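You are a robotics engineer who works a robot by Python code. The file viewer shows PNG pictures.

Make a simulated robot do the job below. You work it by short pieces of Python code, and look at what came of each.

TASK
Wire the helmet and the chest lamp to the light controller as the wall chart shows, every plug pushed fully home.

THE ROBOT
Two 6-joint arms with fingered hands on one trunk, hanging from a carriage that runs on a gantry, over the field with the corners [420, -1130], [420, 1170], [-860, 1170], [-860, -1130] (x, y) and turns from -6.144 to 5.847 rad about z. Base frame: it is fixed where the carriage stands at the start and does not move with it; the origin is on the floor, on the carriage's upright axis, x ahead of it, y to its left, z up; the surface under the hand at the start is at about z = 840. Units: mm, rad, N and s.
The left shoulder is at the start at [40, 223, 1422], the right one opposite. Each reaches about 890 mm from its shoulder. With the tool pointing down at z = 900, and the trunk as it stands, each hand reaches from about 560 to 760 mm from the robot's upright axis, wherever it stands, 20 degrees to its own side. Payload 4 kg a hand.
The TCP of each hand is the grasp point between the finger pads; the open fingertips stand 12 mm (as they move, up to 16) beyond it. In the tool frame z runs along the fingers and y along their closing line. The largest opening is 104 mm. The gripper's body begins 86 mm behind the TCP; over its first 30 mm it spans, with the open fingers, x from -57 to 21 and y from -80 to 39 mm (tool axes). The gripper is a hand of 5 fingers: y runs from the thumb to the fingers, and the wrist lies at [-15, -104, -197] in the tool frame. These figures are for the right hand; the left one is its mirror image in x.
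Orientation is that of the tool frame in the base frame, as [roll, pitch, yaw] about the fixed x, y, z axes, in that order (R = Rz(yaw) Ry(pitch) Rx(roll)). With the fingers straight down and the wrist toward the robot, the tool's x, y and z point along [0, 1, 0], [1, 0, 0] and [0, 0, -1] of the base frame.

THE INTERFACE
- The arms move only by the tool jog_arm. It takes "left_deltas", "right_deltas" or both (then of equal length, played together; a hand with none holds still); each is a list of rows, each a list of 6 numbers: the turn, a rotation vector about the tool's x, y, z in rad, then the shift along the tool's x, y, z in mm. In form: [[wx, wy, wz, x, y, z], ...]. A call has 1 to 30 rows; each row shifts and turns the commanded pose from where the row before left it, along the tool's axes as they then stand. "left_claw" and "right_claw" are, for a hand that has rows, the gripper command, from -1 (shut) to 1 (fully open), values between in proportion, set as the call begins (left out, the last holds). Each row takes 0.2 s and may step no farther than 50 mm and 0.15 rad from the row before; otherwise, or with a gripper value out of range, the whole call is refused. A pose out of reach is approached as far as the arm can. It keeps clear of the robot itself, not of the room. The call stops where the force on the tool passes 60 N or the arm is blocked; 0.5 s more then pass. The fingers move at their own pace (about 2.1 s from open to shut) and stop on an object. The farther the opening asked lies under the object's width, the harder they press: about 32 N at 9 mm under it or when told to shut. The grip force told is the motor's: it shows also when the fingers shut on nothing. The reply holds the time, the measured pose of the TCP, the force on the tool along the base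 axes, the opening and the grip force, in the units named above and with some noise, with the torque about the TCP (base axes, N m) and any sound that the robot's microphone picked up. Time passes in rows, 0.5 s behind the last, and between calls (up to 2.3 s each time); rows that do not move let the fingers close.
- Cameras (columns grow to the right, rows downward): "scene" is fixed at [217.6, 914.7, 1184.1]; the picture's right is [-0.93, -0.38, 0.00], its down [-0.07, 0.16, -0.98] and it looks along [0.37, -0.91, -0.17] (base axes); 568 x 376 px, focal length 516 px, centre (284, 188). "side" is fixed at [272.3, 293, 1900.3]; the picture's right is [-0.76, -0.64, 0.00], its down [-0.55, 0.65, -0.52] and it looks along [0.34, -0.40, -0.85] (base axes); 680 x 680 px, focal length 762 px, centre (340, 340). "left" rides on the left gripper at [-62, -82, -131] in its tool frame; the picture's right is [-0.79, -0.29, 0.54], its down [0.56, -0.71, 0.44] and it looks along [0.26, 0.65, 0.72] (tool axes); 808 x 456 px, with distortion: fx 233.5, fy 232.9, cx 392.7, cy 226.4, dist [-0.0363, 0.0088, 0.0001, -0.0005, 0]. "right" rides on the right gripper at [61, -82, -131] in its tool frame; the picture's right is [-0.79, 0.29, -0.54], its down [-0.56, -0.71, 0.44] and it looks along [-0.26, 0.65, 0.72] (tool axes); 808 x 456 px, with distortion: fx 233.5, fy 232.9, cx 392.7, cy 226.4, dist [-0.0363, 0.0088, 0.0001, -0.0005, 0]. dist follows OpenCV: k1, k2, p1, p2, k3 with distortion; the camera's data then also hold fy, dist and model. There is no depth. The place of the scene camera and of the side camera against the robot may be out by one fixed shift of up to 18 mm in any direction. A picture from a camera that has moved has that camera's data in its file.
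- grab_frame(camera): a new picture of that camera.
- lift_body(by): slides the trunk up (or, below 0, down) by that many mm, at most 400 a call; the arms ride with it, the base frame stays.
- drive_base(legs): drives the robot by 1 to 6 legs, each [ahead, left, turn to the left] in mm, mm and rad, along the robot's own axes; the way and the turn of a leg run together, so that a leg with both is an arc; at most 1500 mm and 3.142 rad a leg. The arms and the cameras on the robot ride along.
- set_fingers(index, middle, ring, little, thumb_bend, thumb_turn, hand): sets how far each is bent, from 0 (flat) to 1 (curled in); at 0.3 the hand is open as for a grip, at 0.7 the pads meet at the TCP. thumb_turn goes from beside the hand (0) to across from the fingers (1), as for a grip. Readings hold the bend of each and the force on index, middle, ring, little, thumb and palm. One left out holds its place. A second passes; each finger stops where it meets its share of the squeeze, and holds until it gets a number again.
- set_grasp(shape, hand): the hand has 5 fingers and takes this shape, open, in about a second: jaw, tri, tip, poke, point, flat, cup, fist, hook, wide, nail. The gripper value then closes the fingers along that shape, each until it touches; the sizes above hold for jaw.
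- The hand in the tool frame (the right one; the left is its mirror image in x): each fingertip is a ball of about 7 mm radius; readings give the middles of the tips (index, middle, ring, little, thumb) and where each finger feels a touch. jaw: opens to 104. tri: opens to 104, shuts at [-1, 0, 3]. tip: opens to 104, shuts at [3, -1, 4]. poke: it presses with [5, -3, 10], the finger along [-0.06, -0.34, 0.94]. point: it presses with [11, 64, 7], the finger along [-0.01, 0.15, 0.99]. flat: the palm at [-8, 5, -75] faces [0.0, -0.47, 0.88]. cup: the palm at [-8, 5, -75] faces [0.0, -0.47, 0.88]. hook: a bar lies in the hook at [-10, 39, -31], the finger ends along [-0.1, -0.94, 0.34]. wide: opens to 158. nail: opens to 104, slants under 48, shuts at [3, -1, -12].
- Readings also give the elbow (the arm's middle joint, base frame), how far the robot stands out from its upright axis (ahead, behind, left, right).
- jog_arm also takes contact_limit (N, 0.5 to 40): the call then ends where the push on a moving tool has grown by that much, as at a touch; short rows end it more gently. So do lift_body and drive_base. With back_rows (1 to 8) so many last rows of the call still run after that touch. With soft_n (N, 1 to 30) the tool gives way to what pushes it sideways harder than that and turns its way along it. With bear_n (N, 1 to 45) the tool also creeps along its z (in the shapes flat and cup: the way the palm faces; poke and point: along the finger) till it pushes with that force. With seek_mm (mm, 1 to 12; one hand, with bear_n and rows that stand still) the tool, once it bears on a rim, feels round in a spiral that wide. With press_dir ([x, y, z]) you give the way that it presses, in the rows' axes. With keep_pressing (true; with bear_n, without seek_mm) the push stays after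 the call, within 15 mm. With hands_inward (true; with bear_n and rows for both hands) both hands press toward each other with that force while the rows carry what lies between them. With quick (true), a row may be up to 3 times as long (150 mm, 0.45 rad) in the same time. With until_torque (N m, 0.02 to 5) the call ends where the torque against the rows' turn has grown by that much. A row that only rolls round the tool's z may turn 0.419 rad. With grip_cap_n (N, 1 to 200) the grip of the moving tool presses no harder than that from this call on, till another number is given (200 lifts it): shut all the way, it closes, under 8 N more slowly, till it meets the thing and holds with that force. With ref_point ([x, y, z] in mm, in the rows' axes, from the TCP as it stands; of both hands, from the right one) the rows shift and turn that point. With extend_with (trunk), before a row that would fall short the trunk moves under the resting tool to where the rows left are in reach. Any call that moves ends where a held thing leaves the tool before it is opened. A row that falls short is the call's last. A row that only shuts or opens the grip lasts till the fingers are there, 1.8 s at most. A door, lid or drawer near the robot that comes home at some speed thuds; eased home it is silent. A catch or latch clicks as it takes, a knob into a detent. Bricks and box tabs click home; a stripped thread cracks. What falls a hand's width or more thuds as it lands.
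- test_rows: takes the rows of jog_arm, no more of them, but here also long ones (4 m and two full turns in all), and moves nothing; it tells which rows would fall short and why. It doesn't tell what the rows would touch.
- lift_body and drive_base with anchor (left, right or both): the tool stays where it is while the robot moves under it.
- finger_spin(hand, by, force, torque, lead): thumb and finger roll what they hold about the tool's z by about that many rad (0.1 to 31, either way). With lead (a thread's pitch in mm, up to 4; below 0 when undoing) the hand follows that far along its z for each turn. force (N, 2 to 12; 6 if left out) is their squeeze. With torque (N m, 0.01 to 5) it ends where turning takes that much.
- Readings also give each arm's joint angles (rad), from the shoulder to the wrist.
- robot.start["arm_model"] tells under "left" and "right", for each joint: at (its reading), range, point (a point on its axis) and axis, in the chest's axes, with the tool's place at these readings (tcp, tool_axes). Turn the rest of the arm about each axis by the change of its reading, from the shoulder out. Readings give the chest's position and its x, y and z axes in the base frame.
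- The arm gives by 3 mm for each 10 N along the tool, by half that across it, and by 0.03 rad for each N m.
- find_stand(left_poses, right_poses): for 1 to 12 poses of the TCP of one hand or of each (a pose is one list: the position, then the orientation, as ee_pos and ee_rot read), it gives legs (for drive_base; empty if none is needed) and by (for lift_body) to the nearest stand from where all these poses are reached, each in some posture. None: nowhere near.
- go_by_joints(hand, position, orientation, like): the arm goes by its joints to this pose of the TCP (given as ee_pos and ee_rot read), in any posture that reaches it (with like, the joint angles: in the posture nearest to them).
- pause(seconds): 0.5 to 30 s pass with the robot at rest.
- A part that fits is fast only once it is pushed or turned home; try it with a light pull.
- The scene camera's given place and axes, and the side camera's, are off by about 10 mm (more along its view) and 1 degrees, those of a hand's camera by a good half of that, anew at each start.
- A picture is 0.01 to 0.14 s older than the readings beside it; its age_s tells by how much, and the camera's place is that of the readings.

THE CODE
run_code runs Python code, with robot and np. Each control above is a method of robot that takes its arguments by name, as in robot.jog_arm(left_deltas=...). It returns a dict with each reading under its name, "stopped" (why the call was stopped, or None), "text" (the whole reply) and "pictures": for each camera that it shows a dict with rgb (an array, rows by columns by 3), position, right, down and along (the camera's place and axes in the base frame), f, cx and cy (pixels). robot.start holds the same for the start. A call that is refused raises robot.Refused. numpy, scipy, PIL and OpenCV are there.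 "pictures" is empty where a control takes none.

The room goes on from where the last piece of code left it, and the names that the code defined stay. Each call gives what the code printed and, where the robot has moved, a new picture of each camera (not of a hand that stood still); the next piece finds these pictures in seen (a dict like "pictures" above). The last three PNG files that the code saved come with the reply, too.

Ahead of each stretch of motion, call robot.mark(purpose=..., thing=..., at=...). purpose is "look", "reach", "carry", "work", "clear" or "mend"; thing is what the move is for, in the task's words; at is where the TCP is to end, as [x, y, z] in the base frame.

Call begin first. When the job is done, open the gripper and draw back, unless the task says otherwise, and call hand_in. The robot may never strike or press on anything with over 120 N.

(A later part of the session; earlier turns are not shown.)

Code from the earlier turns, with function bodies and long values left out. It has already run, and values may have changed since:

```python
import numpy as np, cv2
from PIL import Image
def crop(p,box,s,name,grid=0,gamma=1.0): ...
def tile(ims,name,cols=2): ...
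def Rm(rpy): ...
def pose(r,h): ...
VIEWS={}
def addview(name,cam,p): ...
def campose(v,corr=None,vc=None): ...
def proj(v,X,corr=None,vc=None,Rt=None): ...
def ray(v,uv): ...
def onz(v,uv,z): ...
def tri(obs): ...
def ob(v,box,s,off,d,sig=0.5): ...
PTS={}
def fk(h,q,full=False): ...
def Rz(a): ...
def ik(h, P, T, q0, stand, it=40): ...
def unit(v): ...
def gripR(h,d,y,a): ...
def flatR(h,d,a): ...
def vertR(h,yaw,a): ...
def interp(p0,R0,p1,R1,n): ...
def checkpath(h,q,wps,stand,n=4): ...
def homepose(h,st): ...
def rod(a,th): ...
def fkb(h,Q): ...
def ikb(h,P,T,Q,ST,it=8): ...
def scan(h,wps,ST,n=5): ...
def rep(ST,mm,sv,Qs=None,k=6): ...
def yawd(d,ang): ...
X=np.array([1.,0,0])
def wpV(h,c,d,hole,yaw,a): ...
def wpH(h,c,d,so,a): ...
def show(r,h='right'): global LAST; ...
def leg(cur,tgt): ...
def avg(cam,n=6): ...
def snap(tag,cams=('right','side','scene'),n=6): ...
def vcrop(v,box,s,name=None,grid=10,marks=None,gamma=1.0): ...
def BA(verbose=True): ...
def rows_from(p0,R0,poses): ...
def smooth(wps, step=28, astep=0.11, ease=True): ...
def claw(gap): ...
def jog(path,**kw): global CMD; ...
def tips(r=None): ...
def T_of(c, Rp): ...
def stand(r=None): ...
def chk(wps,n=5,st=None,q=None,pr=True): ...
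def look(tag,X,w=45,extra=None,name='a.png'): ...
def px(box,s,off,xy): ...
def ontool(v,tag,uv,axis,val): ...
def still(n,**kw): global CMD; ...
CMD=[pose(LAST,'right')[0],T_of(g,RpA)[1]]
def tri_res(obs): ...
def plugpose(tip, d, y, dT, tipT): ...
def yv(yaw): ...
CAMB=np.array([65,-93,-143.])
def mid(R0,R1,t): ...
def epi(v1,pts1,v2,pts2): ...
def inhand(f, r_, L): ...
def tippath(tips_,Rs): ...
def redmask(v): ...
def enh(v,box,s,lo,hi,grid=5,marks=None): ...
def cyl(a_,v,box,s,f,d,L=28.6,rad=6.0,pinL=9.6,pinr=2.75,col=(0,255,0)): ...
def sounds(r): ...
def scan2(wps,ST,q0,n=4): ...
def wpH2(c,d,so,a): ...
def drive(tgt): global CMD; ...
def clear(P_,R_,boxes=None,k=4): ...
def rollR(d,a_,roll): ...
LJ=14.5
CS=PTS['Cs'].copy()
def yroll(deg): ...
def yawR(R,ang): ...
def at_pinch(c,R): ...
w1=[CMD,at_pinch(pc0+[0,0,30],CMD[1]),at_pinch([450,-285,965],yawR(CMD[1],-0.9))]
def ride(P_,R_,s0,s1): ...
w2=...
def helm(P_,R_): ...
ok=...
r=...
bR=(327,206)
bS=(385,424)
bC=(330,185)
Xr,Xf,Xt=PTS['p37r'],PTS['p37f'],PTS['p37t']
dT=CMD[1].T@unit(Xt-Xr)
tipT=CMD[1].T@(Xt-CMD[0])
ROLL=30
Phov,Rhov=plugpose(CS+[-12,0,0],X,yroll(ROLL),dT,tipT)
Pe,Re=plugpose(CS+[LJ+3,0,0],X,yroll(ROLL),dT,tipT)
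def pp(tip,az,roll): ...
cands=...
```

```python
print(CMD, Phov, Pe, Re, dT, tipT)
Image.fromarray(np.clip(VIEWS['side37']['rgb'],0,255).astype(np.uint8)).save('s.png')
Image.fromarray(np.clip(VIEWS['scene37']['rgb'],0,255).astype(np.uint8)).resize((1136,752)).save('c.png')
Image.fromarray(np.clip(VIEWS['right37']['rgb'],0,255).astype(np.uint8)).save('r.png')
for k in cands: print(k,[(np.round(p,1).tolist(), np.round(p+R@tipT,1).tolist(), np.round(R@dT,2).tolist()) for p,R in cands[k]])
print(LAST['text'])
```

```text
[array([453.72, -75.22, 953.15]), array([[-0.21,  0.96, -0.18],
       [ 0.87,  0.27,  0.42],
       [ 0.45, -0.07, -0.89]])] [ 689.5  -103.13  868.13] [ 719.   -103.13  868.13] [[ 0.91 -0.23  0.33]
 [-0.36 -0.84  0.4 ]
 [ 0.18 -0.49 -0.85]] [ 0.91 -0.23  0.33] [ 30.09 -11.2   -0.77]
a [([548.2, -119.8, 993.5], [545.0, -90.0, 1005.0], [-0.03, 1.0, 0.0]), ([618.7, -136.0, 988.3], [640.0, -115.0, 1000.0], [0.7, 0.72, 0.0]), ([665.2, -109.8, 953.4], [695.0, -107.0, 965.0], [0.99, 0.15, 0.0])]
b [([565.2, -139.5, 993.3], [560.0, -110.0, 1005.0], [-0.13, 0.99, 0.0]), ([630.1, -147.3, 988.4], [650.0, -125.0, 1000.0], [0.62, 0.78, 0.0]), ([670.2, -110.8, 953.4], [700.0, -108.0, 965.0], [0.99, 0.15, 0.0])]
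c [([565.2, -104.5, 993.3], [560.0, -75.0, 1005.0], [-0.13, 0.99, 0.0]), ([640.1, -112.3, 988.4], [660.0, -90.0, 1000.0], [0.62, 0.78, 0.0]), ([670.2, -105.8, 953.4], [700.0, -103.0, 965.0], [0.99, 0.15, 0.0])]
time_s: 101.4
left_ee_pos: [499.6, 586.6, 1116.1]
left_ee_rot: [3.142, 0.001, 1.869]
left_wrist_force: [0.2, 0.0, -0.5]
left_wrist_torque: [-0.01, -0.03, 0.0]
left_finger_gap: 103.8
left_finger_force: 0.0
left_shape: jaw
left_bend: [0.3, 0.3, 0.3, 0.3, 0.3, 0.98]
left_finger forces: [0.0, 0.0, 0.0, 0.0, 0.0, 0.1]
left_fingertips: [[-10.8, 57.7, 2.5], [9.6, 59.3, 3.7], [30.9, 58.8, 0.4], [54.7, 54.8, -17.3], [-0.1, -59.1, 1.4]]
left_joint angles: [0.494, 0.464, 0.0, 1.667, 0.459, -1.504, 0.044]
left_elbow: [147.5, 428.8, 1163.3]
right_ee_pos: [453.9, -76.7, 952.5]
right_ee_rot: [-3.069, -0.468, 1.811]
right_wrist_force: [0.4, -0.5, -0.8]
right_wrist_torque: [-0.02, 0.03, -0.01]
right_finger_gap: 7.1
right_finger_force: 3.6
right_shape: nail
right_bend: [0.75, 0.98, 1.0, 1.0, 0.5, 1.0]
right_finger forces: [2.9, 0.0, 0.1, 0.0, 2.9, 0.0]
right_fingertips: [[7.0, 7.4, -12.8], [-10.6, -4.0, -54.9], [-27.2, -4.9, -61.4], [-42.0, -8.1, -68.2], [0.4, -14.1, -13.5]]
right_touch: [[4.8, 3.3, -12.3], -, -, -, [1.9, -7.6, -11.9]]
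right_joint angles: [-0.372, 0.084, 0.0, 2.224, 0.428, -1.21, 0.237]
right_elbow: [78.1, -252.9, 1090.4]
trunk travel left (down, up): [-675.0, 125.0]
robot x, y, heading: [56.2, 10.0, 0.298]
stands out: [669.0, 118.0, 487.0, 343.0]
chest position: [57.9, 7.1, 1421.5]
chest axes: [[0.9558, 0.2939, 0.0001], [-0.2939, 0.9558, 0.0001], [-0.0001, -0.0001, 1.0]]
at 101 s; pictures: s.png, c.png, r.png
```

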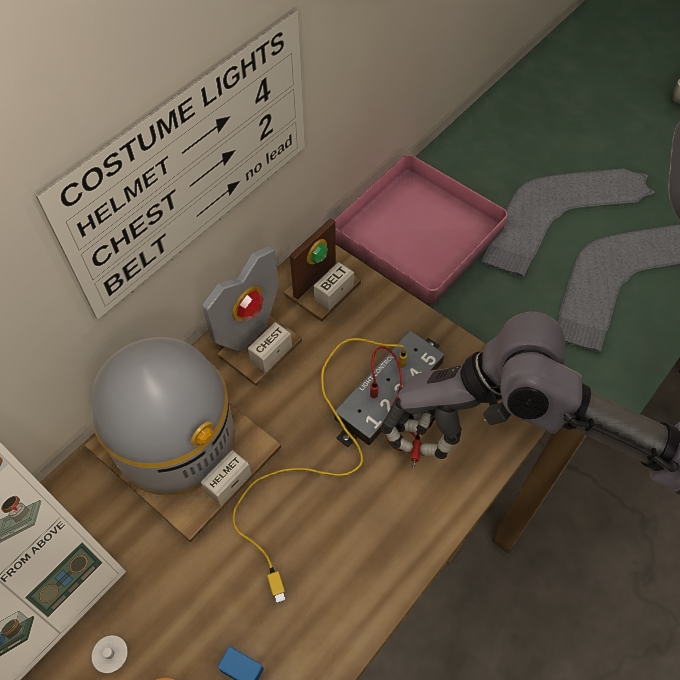

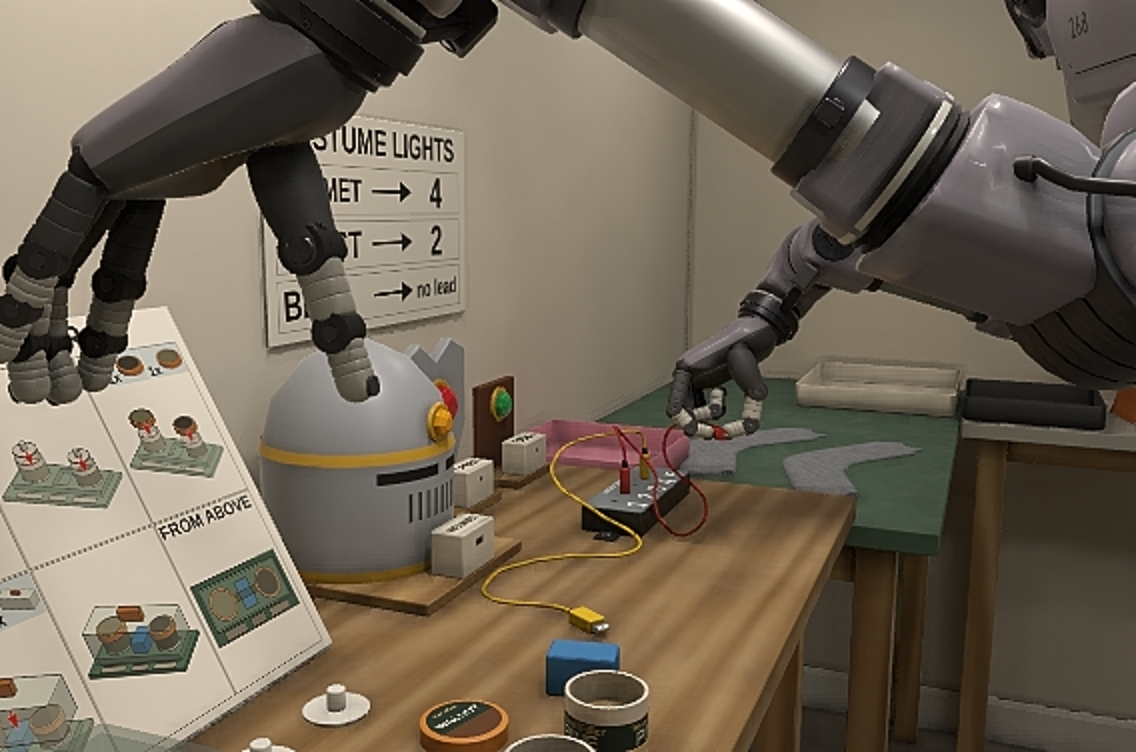

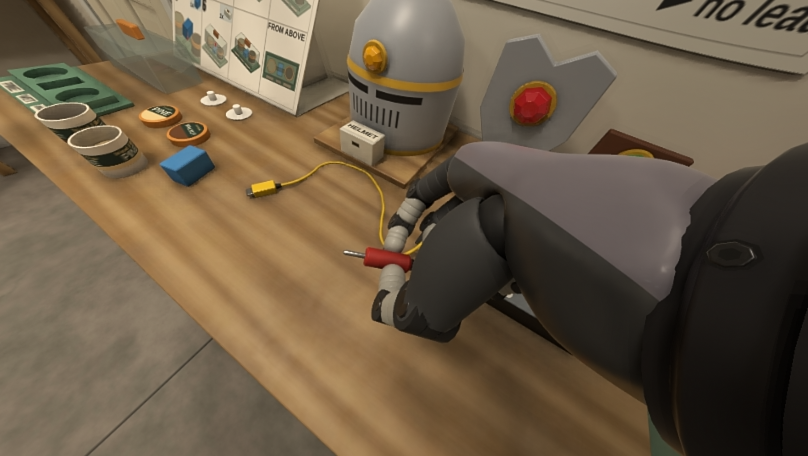

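```python
robot.mark(purpose='carry',thing='jack plug of the red chest lamp lead',at=Pe.tolist())
path=smooth([CMD]+cands['c'],20,0.1); print(len(path))
r=jog(path)
snap(38); look(38,CMD[0]+CMD[1]@tipT,extra={'T':CMD[0]+CMD[1]@tipT,'F':CMD[0]+CMD[1]@(tipT-LJ*dT),'R':CMD[0]+CMD[1]@(tipT-(LJ+28.6)*dT),'Cs':CS})
```

```text
24
stopped: None t 106.7
  right_ee_pos [670.2, -107.4, 952.9]
  right_ee_rot [-2.615, -0.187, -0.229]
  right_wrist_force [-1.2, -0.6, 0.0]
  right_wrist_torque [-0.02, 0.02, 0.03]
  right_finger_gap 7.5
  right_finger_force 4.9
  right_shape nail
  right_bend [0.74, 0.98, 1.0, 1.0, 0.5, 1.0]
  right_finger forces [3.1, 0.0, 0.1, 0.0, 2.9, 0.1]
  right_fingertips [[7.0, 7.4, -12.8], [-10.6, -4.0, -54.9], [-27.2, -4.9, -61.4], [-42.0, -8.1, -68.2], [1.0, -13.9, -14.4]]
  right_touch [[5.4, 3.4, -12.1], None, None, None, [2.1, -8.3, -11.7]]
  right_joint angles [0.374, -0.038, 0.0, 1.435, -0.236, -1.705, 2.079]
  right_elbow [307.1, -136.7, 1112.5]
  right joints allow a turn about the tool's z of [0.873, -4.887]
  robot x, y, heading [56.2, 8.0, 0.303]
  chest position [57.9, 7.6, 1421.5]
  err vs goal [ 0.01 -1.63 -0.49] [ 8.34 -4.9  -2.22] mrad
right38 (300, 211, 390, 301) 6.666666666666667
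side38 (259, 304, 319, 364) 10.0
scene38 (222, 173, 282, 233) 10.0
at 107 s; pictures: scene, right, side, a.png
```

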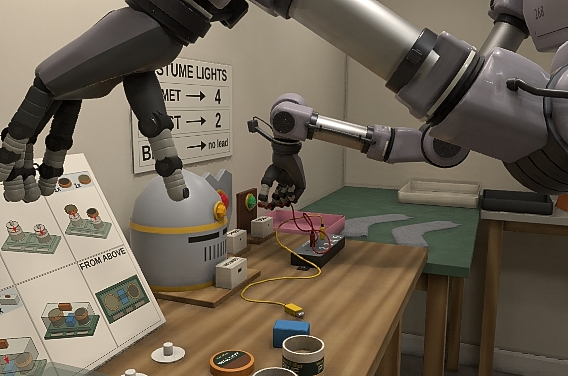

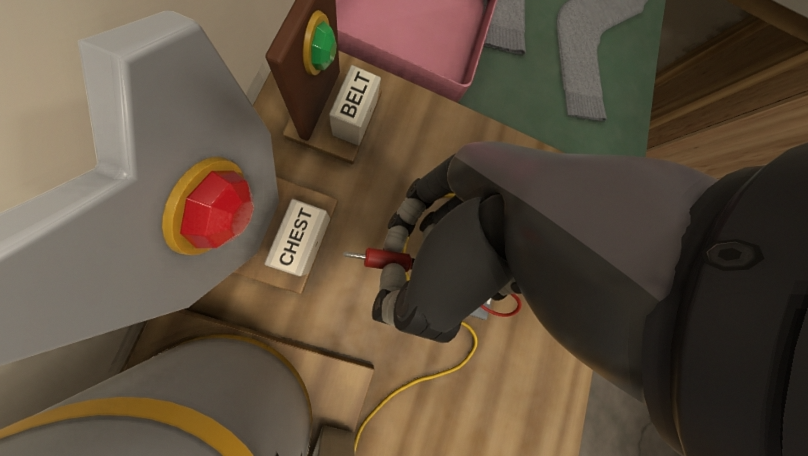

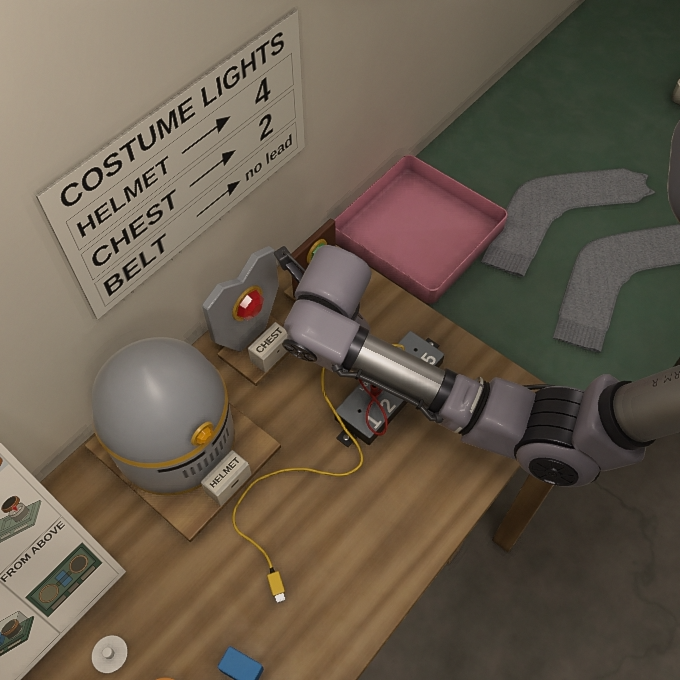

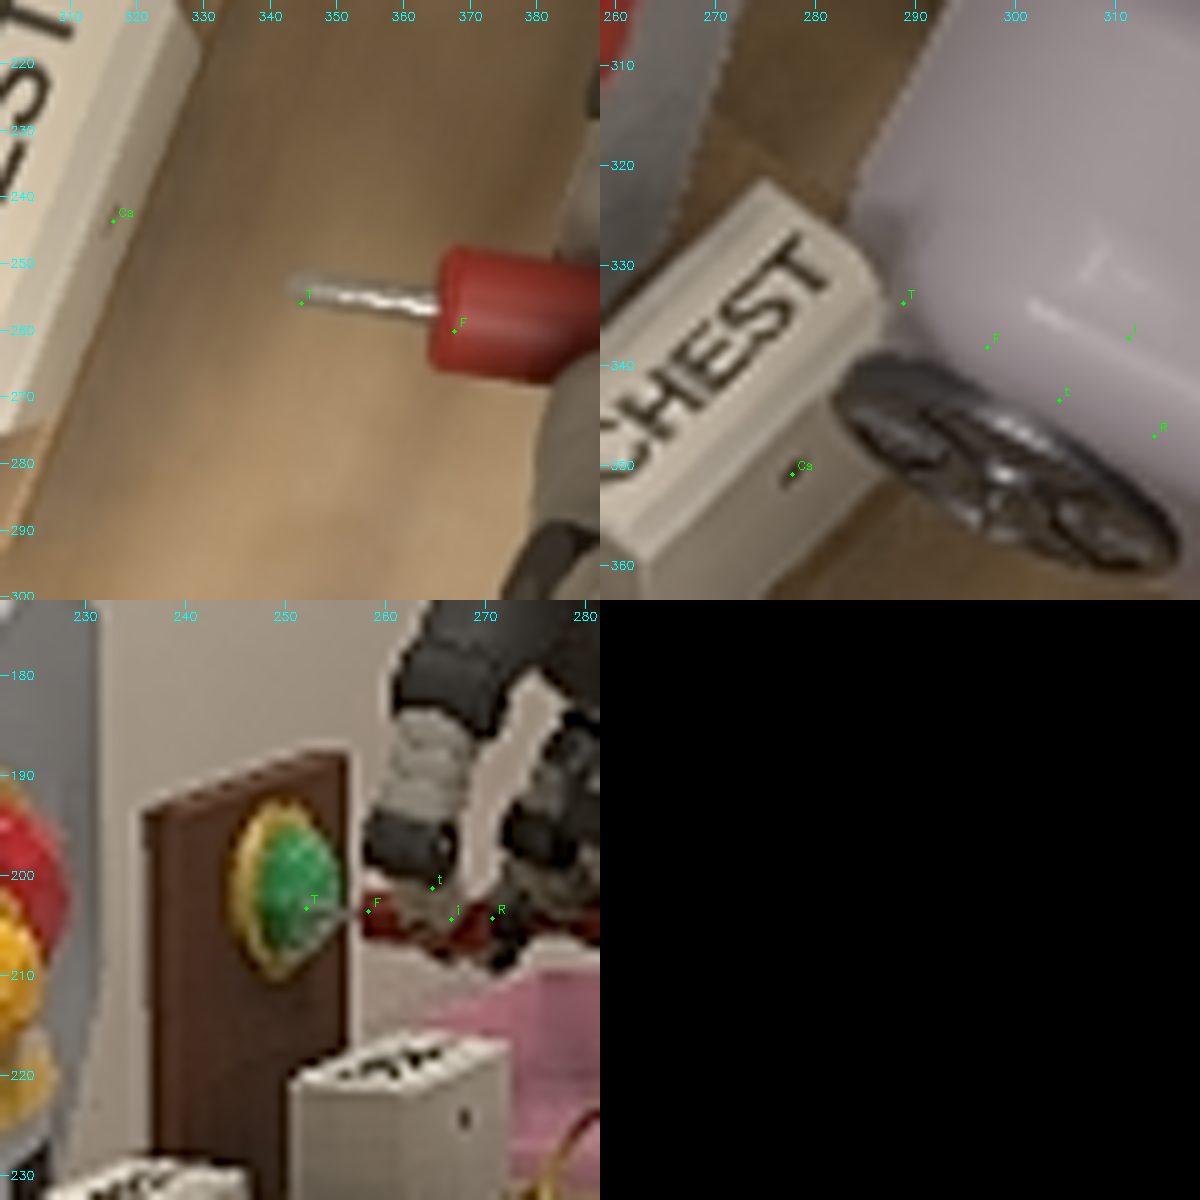

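```python
T_=CMD[0]+CMD[1]@tipT
a=vcrop('scene38',(215,165,365,285),6,None,10,{'Cs':CS},0.8)
b=enh('scene38',(240,190,290,220),18,0,200,5,{'T':T_})
c=enh('right38',(300,225,420,285),7.5,0,255,5,{'Cs':CS})
d=vcrop('side38',(300,320,450,450),6,None,10,{},0.8)
tile([a,b,c,d],'a.png')
print(tri_res([('right38',np.array([342.5,253.2])),('scene38',np.array([251.6,203.6]))]),T_)
print(tri_res([('right38',np.array([365.5,257.0])),('scene38',np.array([257.6,204.0]))]),T_-LJ*CMD[1]@dT)
```

```text
(array([ 702.64, -104.25,  965.07]), [[-0.6, 0.1], [0.2, 0.0]]) [ 700. -103.  965.]
(array([ 688.62, -106.52,  964.94]), [[-1.0, 0.1], [0.3, -0.0]]) [ 685.66 -105.17  965.  ]
at 107 s; pictures: a.png
```

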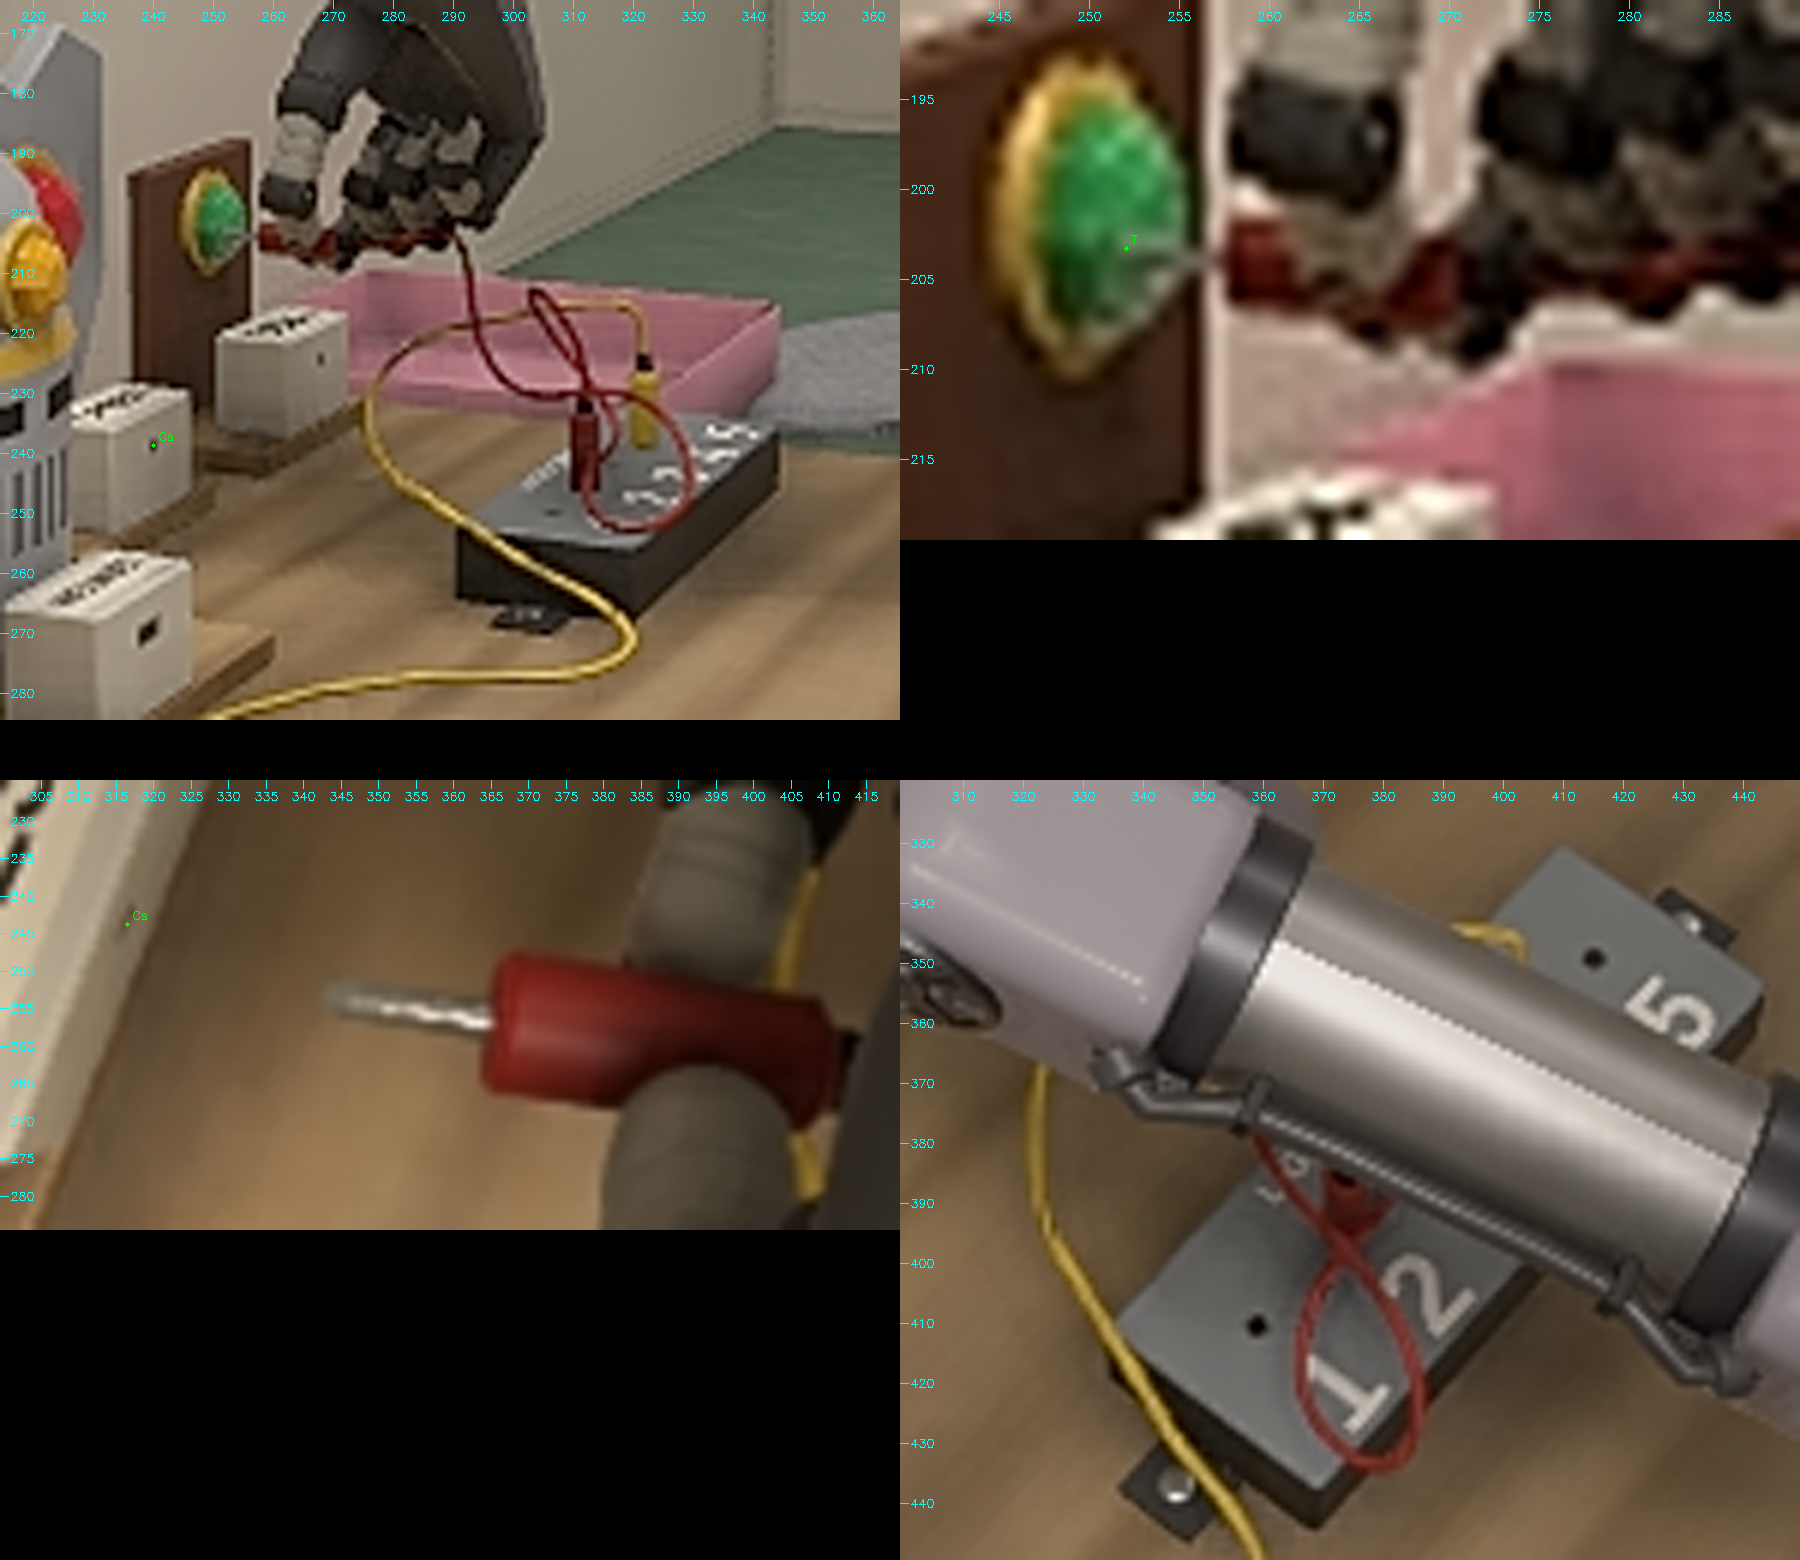

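```python
t38=tri([('right38',np.array([342.5,253.3])),('scene38',np.array([251.6,203.6]))])
f38=tri([('right38',np.array([367.0,256.9])),('scene38',np.array([257.6,204.0]))])
r38=tri([('right38',np.array([408.5,263.0])),('scene38',np.array([270.3,204.9]))])
print(t38,f38,r38,unit(t38-r38),np.linalg.norm(f38-r38),np.linalg.norm(t38-f38))
d38=unit(t38-r38)
bx=(330,235,420,280); a=enh('right38',bx,10,0,255,5); cyl(a,'right38',bx,10,t38-d38*LJ,d38,28.6,5.5,LJ,1.75)
bx=(245,195,280,213); b=enh('scene38',bx,25,0,200,5); cyl(b,'scene38',bx,25,t38-d38*LJ,d38,28.6,5.5,LJ,1.75)
tile([a,b],'a.png',1)
print(inhand(t38-d38*LJ,r38,LJ),dT,tipT)
```

```text
[ 702.62 -104.19  965.08] [ 688.18 -106.67  964.99] [ 660.55 -112.    964.23] [0.98 0.18 0.02] 28.152445847256505 14.648071555998245
(array([ 0.91, -0.27,  0.33]), array([ 32.87, -10.48,  -0.68])) [ 0.91 -0.23  0.33] [ 30.09 -11.2   -0.77]
at 107 s; pictures: a.png
```

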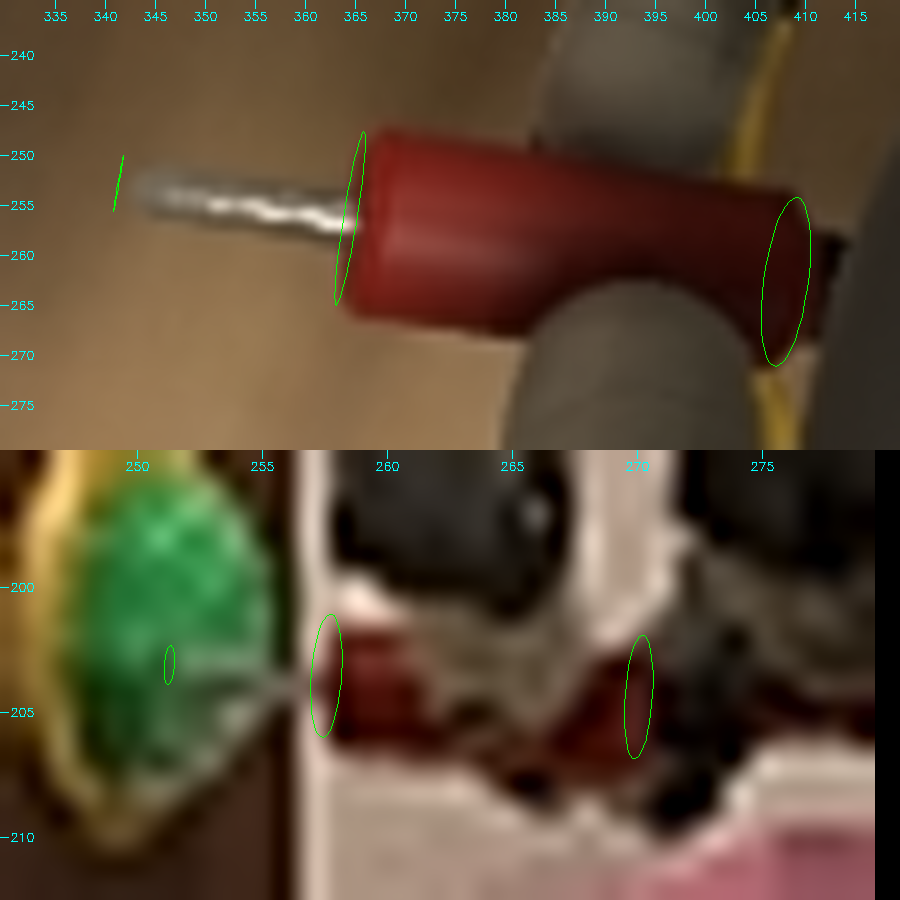

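```python
d38=unit(np.array([0.983,0.18,0.033])); t38=np.array([701.8,-104.3,965.2])
dT,tipT=inhand(t38-d38*LJ,t38-d38*(LJ+28.6),LJ); print(dT,tipT)
w1=pp(CS+[-16,0,35],0,30); Phov,Rhov=pp(CS+[-9,0,0],0,30); Pe,Re=pp(CS+[LJ,0,0],0,30)
for w in [w1,(Phov,Rhov),(Pe,Re)]: print(w[0],clear(*w))
path=smooth([CMD,w1,(Phov,Rhov)],14,0.06); print(len(path))
print(robot.test_rows(right_deltas=rows_from(CMD[0],CMD[1],path+[(Pe+X*8,Re)]))['text'][:300])
```

```text
[ 0.91 -0.28  0.31] [ 32.14 -10.36  -1.04]
[ 683.66 -100.55  903.99] [(35.9, 'lM', 'rplug'), (39.5, 'lP', 'rplug'), (48.6, 'iD', 'cbox'), (54.3, 'rP', 'rplug')]
[ 690.66 -100.55  868.99] [(26.6, 'lM', 'rplug'), (29.2, 'tI', 'cbox'), (30.3, 'lP', 'ctrl'), (40.2, 'iD', 'cbase')]
[ 714.16 -100.55  868.99] [(8.5, 'tI', 'cbox'), (17.5, 'iD', 'cbox'), (19.8, 'cam', 'plateL'), (19.9, 'cam', 'plateR')]
9
every row is in reach
right fingertips at the last pose, as now bent (base frame): [[723.0, -116.0, 876.0], [697.0, -116.0, 916.0], [679.0, -112.0, 920.0], [665.0, -106.0, 925.0], [723.0, -96.0, 888.0]]
at 107 s; pictures: scene, side
```

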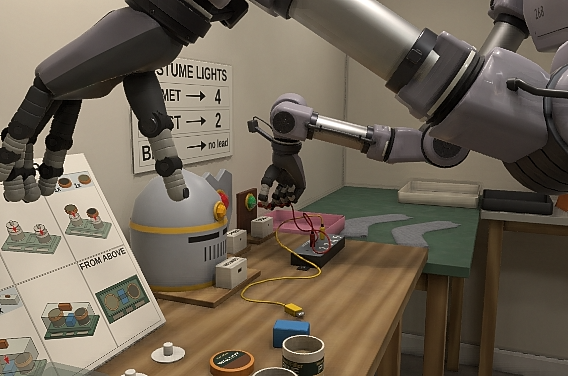

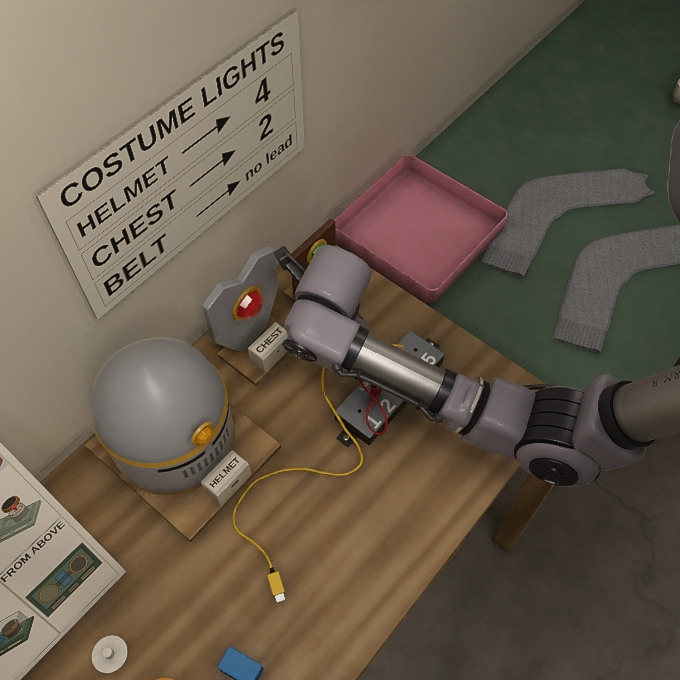

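```python
r=jog(path)
snap(39); T_=CMD[0]+CMD[1]@tipT
look(39,T_,extra={'T':T_,'F':CMD[0]+CMD[1]@(tipT-LJ*dT),'R':CMD[0]+CMD[1]@(tipT-(LJ+28.6)*dT),'Cs':CS,'l':PTS['Cfl'],'r':PTS['Cfr']},w=70)
```

```text
stopped: None t 109.0
  right_ee_pos [691.0, -102.3, 867.2]
  right_ee_rot [-2.633, -0.157, -0.409]
  right_wrist_force [0.8, 0.1, 0.6]
  right_wrist_torque [0.01, 0.01, -0.02]
  right_finger_gap 7.8
  right_finger_force 3.8
  right_shape nail
  right_bend [0.75, 0.98, 1.0, 1.0, 0.5, 1.0]
  right_finger forces [2.9, 0.1, 0.1, 0.0, 2.9, 0.1]
  right_fingertips [[7.0, 7.4, -12.8], [-10.6, -4.0, -54.9], [-27.2, -6.6, -63.4], [-42.0, -8.1, -68.2], [-0.2, -14.3, -14.0]]
  right_touch [[4.2, 3.2, -12.6], None, None, None, [2.2, -7.9, -11.5]]
  right_joint angles [0.476, -0.04, 0.0, 1.007, -0.243, -1.461, 2.328]
  right_elbow [335.8, -127.5, 1127.7]
  right joints allow a turn about the tool's z of [0.873, -1.92]
  robot x, y, heading [56.2, 8.0, 0.303]
  chest position [57.9, 7.6, 1421.5]
  err vs goal [ 0.34 -1.75 -1.79] [-1.1  -4.75 -4.36] mrad
right39 (275, 185, 415, 325) 4.285714285714286
side39 (252, 324, 312, 384) 10.0
scene39 (214, 209, 274, 269) 10.0
at 109 s; pictures: scene, right, side, a.png
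```

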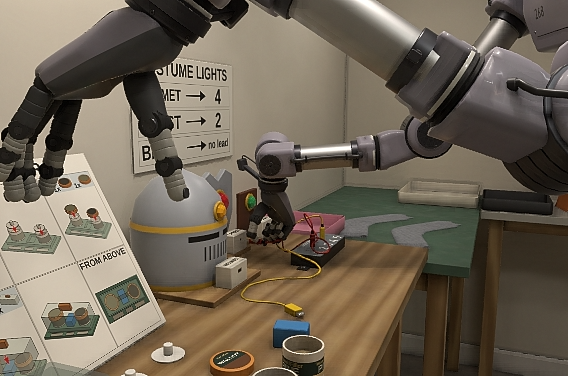

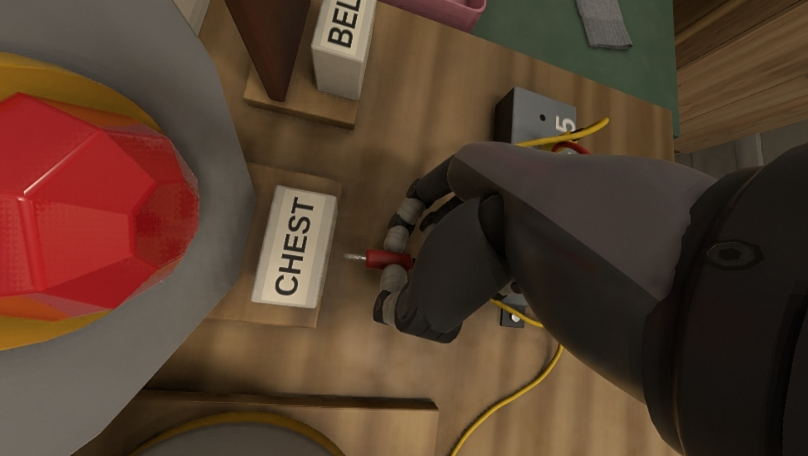

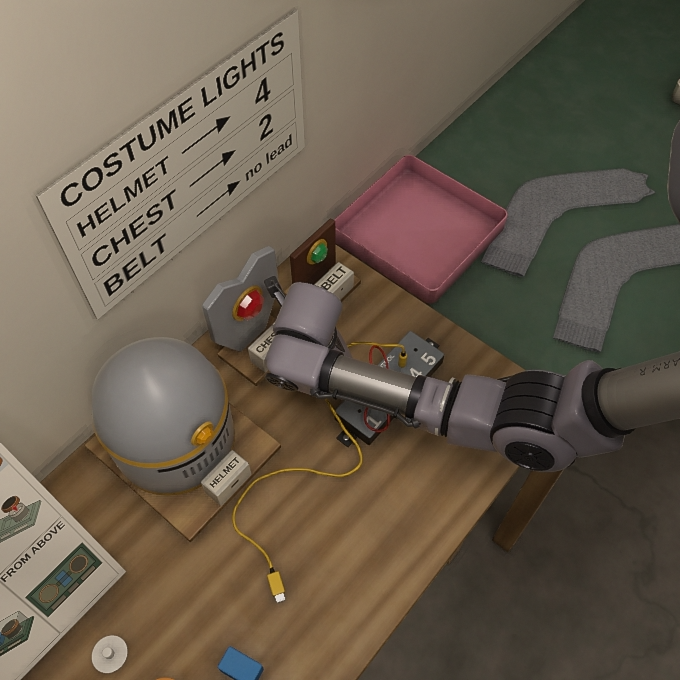

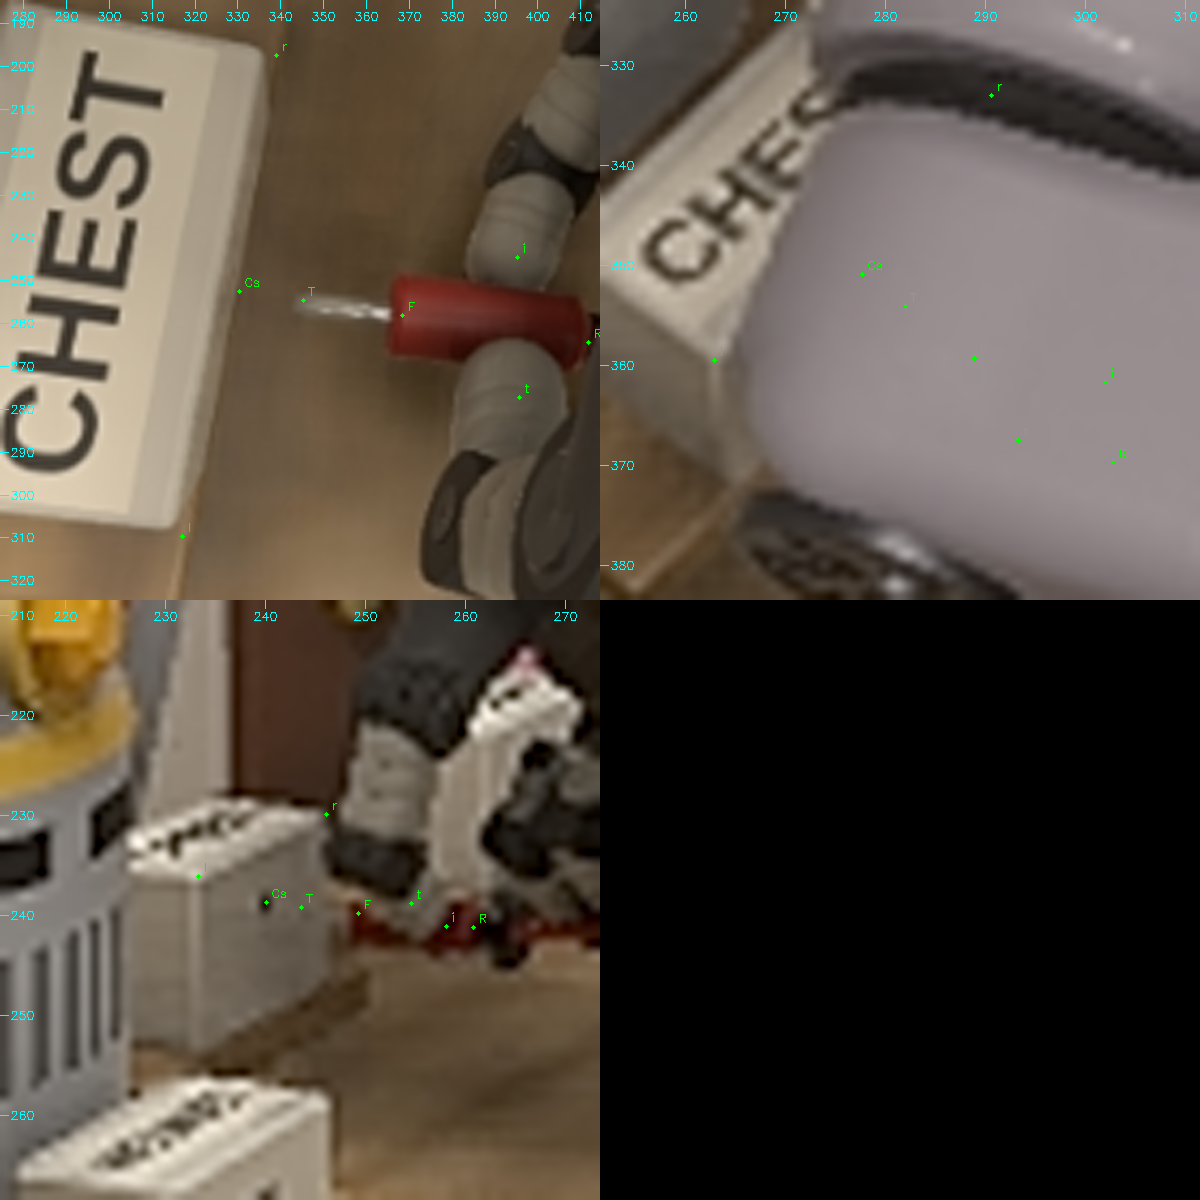

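```python
q=avg('scene',20); addview('scene39','scene',q)
bx=(232,228,272,252)
a=enh('scene39',bx,22,10,160,2,{'Cs':CS})
A=VIEWS['scene39']['rgb'].astype(float); B=VIEWS['scene38']['rgb'].astype(float)
keep=VIEWS['scene39']['rgb']; VIEWS['scene39']['rgb']=np.clip((A-B)*2.5+128,0,255); b=vcrop('scene39',bx,22,None,2,{'Cs':CS}); VIEWS['scene39']['rgb']=keep
c=enh('right39',(240,175,420,320),5,20,230,10)
d=enh('right39',(320,235,420,280),9,20,200,5)
tile([a,b,c,d],'a.png')
np.set_printoptions(linewidth=200)
print(np.arange(238,253)); 
for y in range(235,246): print(y,A[y,238:253].mean(1).round().astype(int))
for y in range(235,246): print(y,B[y,238:253].mean(1).round().astype(int))
```

```text
[238 239 240 241 242 243 244 245 246 247 248 249 250 251 252]
235 [72 75 77 77 77 70 73 80 49  9 17 22 25 28 19]
236 [80 80 78 79 78 71 74 77 63  9  9 11 12 20 17]
237 [84 80 80 77 76 74 71 71 82 78 45 39 10 10 14]
238 [ 85  87  43  68  72  69  74  72  76  82  98 102  73  36  17]
239 [85 93  6 72 78 73 73 75 64 60 62 23 54 65 57]
240 [75 78 53 75 68 77 60 68 74 73 70 22 26 63 64]
241 [80 80 73 72 70 68 68 71 67 48 57 17 19 18 18]
242 [78 76 66 67 64 63 67 68 62 35 44 15 15 14 12]
243 [76 74 70 65 64 63 64 67 57 34 33 24 40 28 19]
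244 [77 74 71 70 68 68 65 68 59 40 45 54 66 65 64]
245 [76 74 71 71 67 64 65 68 63 49 54 52 58 60 55]
235 [ 97  99 104 104 102 101 101 105  86  32  50  52  41  62  62]
236 [106 106 106 103 102 100 102 102  89  47  53  54  54  40  47]
237 [110 108 110 105 103  97  97  98  89  48  55  56  57  52  53]
238 [108 112  54  91 104  99  99 100  91  54  64  61  60  56  50]
239 [107 116   9  98 104  96  94  96  86  40  48  46  50  61  54]
240 [105 111  76 108  97  94  94  97  82  28  35  30  26  26  28]
241 [104 102 100 100  94  92  90  93  81  30  38  34  29  29  28]
242 [104 103 100  96  93  91  90  94  78  25  35  19  18  22  26]
243 [105  99  95  94  92  91  89  93  78  34  34  29  21  16  13]
244 [103  99  96  95  91  90  88  92  76  36  45  58  53  53  62]
245 [101  98  95  93  90  89  90  92  79  48  54  60  53  47  62]
at 109 s; pictures: a.png
```

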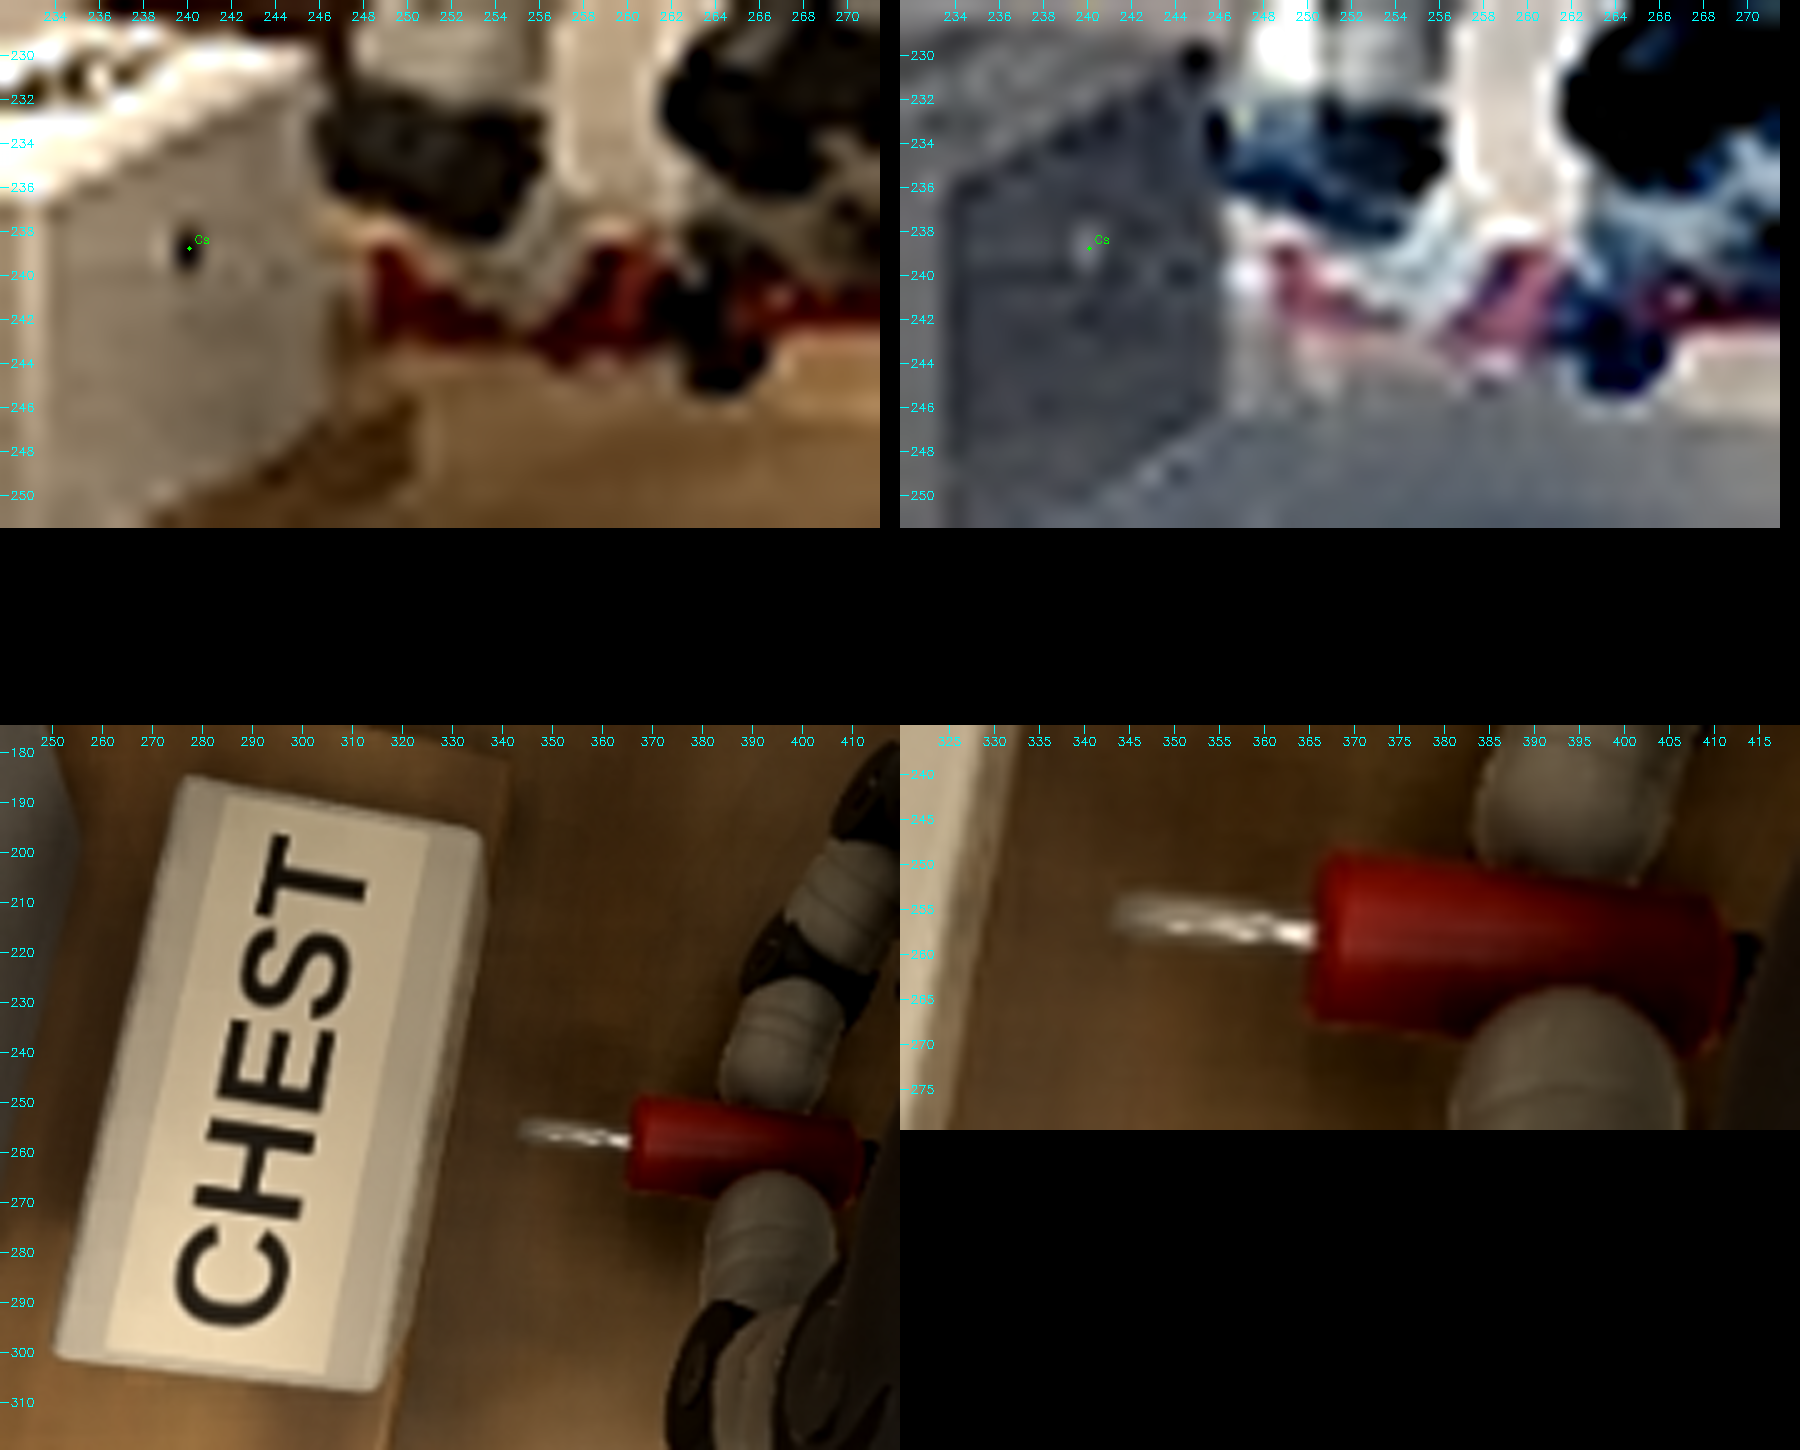

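```python
b1=(240,175);o1=(0,725)
cor={'Cbr':px(b1,5,o1,(183,772)),'Cfr':px(b1,5,o1,(481,830)),'Cfl':px(b1,5,o1,(381,1394)),'Cbl':px(b1,5,o1,(52,1358))}
for k,u in cor.items(): print(k,proj('right39',PTS[k])-u,onz('right39',u,893.5))
lab=[px(b1,5,o1,xy) for xy in [(226,795),(434,835),(325,1373),(105,1349)]]
for u in lab: print(onz('right39',u,895))
print('label mid',np.mean([onz('right39',u,895) for u in lab],0),'box mid',np.mean([onz('right39',u,893.5) for u in cor.values()],0),np.mean([PTS[k] for k in cor],0))
off=np.mean([proj('right39',PTS[k])-u for k,u in cor.items() if k[1]=='f'],0); print(off)
b2=(320,235);o2=(900,725);b3=(232,228)
for o_ in [off*0,off]:
    t=tri_res([('right39',px(b2,9,o2,(1112,912))+o_),('scene39',px(b3,22,(0,0),(278,276)))])
    f=tri_res([('right39',px(b2,9,o2,(1318,935))+o_),('scene39',px(b3,22,(0,0),(367,293)))])
    rr=tri_res([('right39',px(b2,9,o2,(1712,979))+o_),('scene39',px(b3,22,(0,0),(660,302)))])
    print(t,f,rr,unit(t[0]-rr[0]),unit(f[0]-rr[0]),sep='\n ')
print(proj('scene39',CS),px(b3,22,(0,0),(187,249)))
w=np.array([[43,68],[6,72],[53,75]]); print(CMD[0]+CMD[1]@tipT, pose(LAST,'right')[0]-CMD[0])
```

```text
Cbr [2.28 2.35] [ 766.19 -137.22  893.5 ]
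Cfr [3.2  1.98] [ 733.65 -137.11  893.5 ]
Cfl [1.41 1.32] [733.05 -74.35 893.5 ]
Cbl [1.92 0.5 ] [765.93 -74.25 893.5 ]
[ 760.88 -135.21  895.  ]
[ 738.48 -135.15  895.  ]
[738.96 -76.17 895.  ]
[760.7  -76.05 895.  ]
label mid [ 749.76 -105.65  895.  ] box mid [ 749.71 -105.73  893.5 ] [ 748.47 -105.08  893.2 ]
[2.31 1.65]
(array([ 722.52, -104.82,  877.74]), [[1.9, -0.6], [-0.5, 0.0]])
 (array([ 709.91, -104.45,  877.5 ]), [[-1.1, 0.4], [0.3, -0.0]])
 (array([ 679.6 , -106.34,  879.01]), [[1.6, -0.6], [-0.5, 0.1]])
 [ 1.    0.04 -0.03]
 [ 1.    0.06 -0.05]
(array([ 721.42, -103.79,  878.12]), [[1.1, -0.4], [-0.3, 0.0]])
 (array([ 708.8 , -103.39,  877.95]), [[-1.9, 0.7], [0.6, -0.1]])
 (array([ 678.54, -105.25,  879.54]), [[0.9, -0.3], [-0.3, 0.1]])
 [ 1.    0.03 -0.03]
 [ 1.    0.06 -0.05]
[240.61 239.29] [240.5  239.32]
[ 722.4  -104.85  879.74] [ 0.34 -1.75 -1.79]
at 109 s; pictures: none, as the robot has not moved
```

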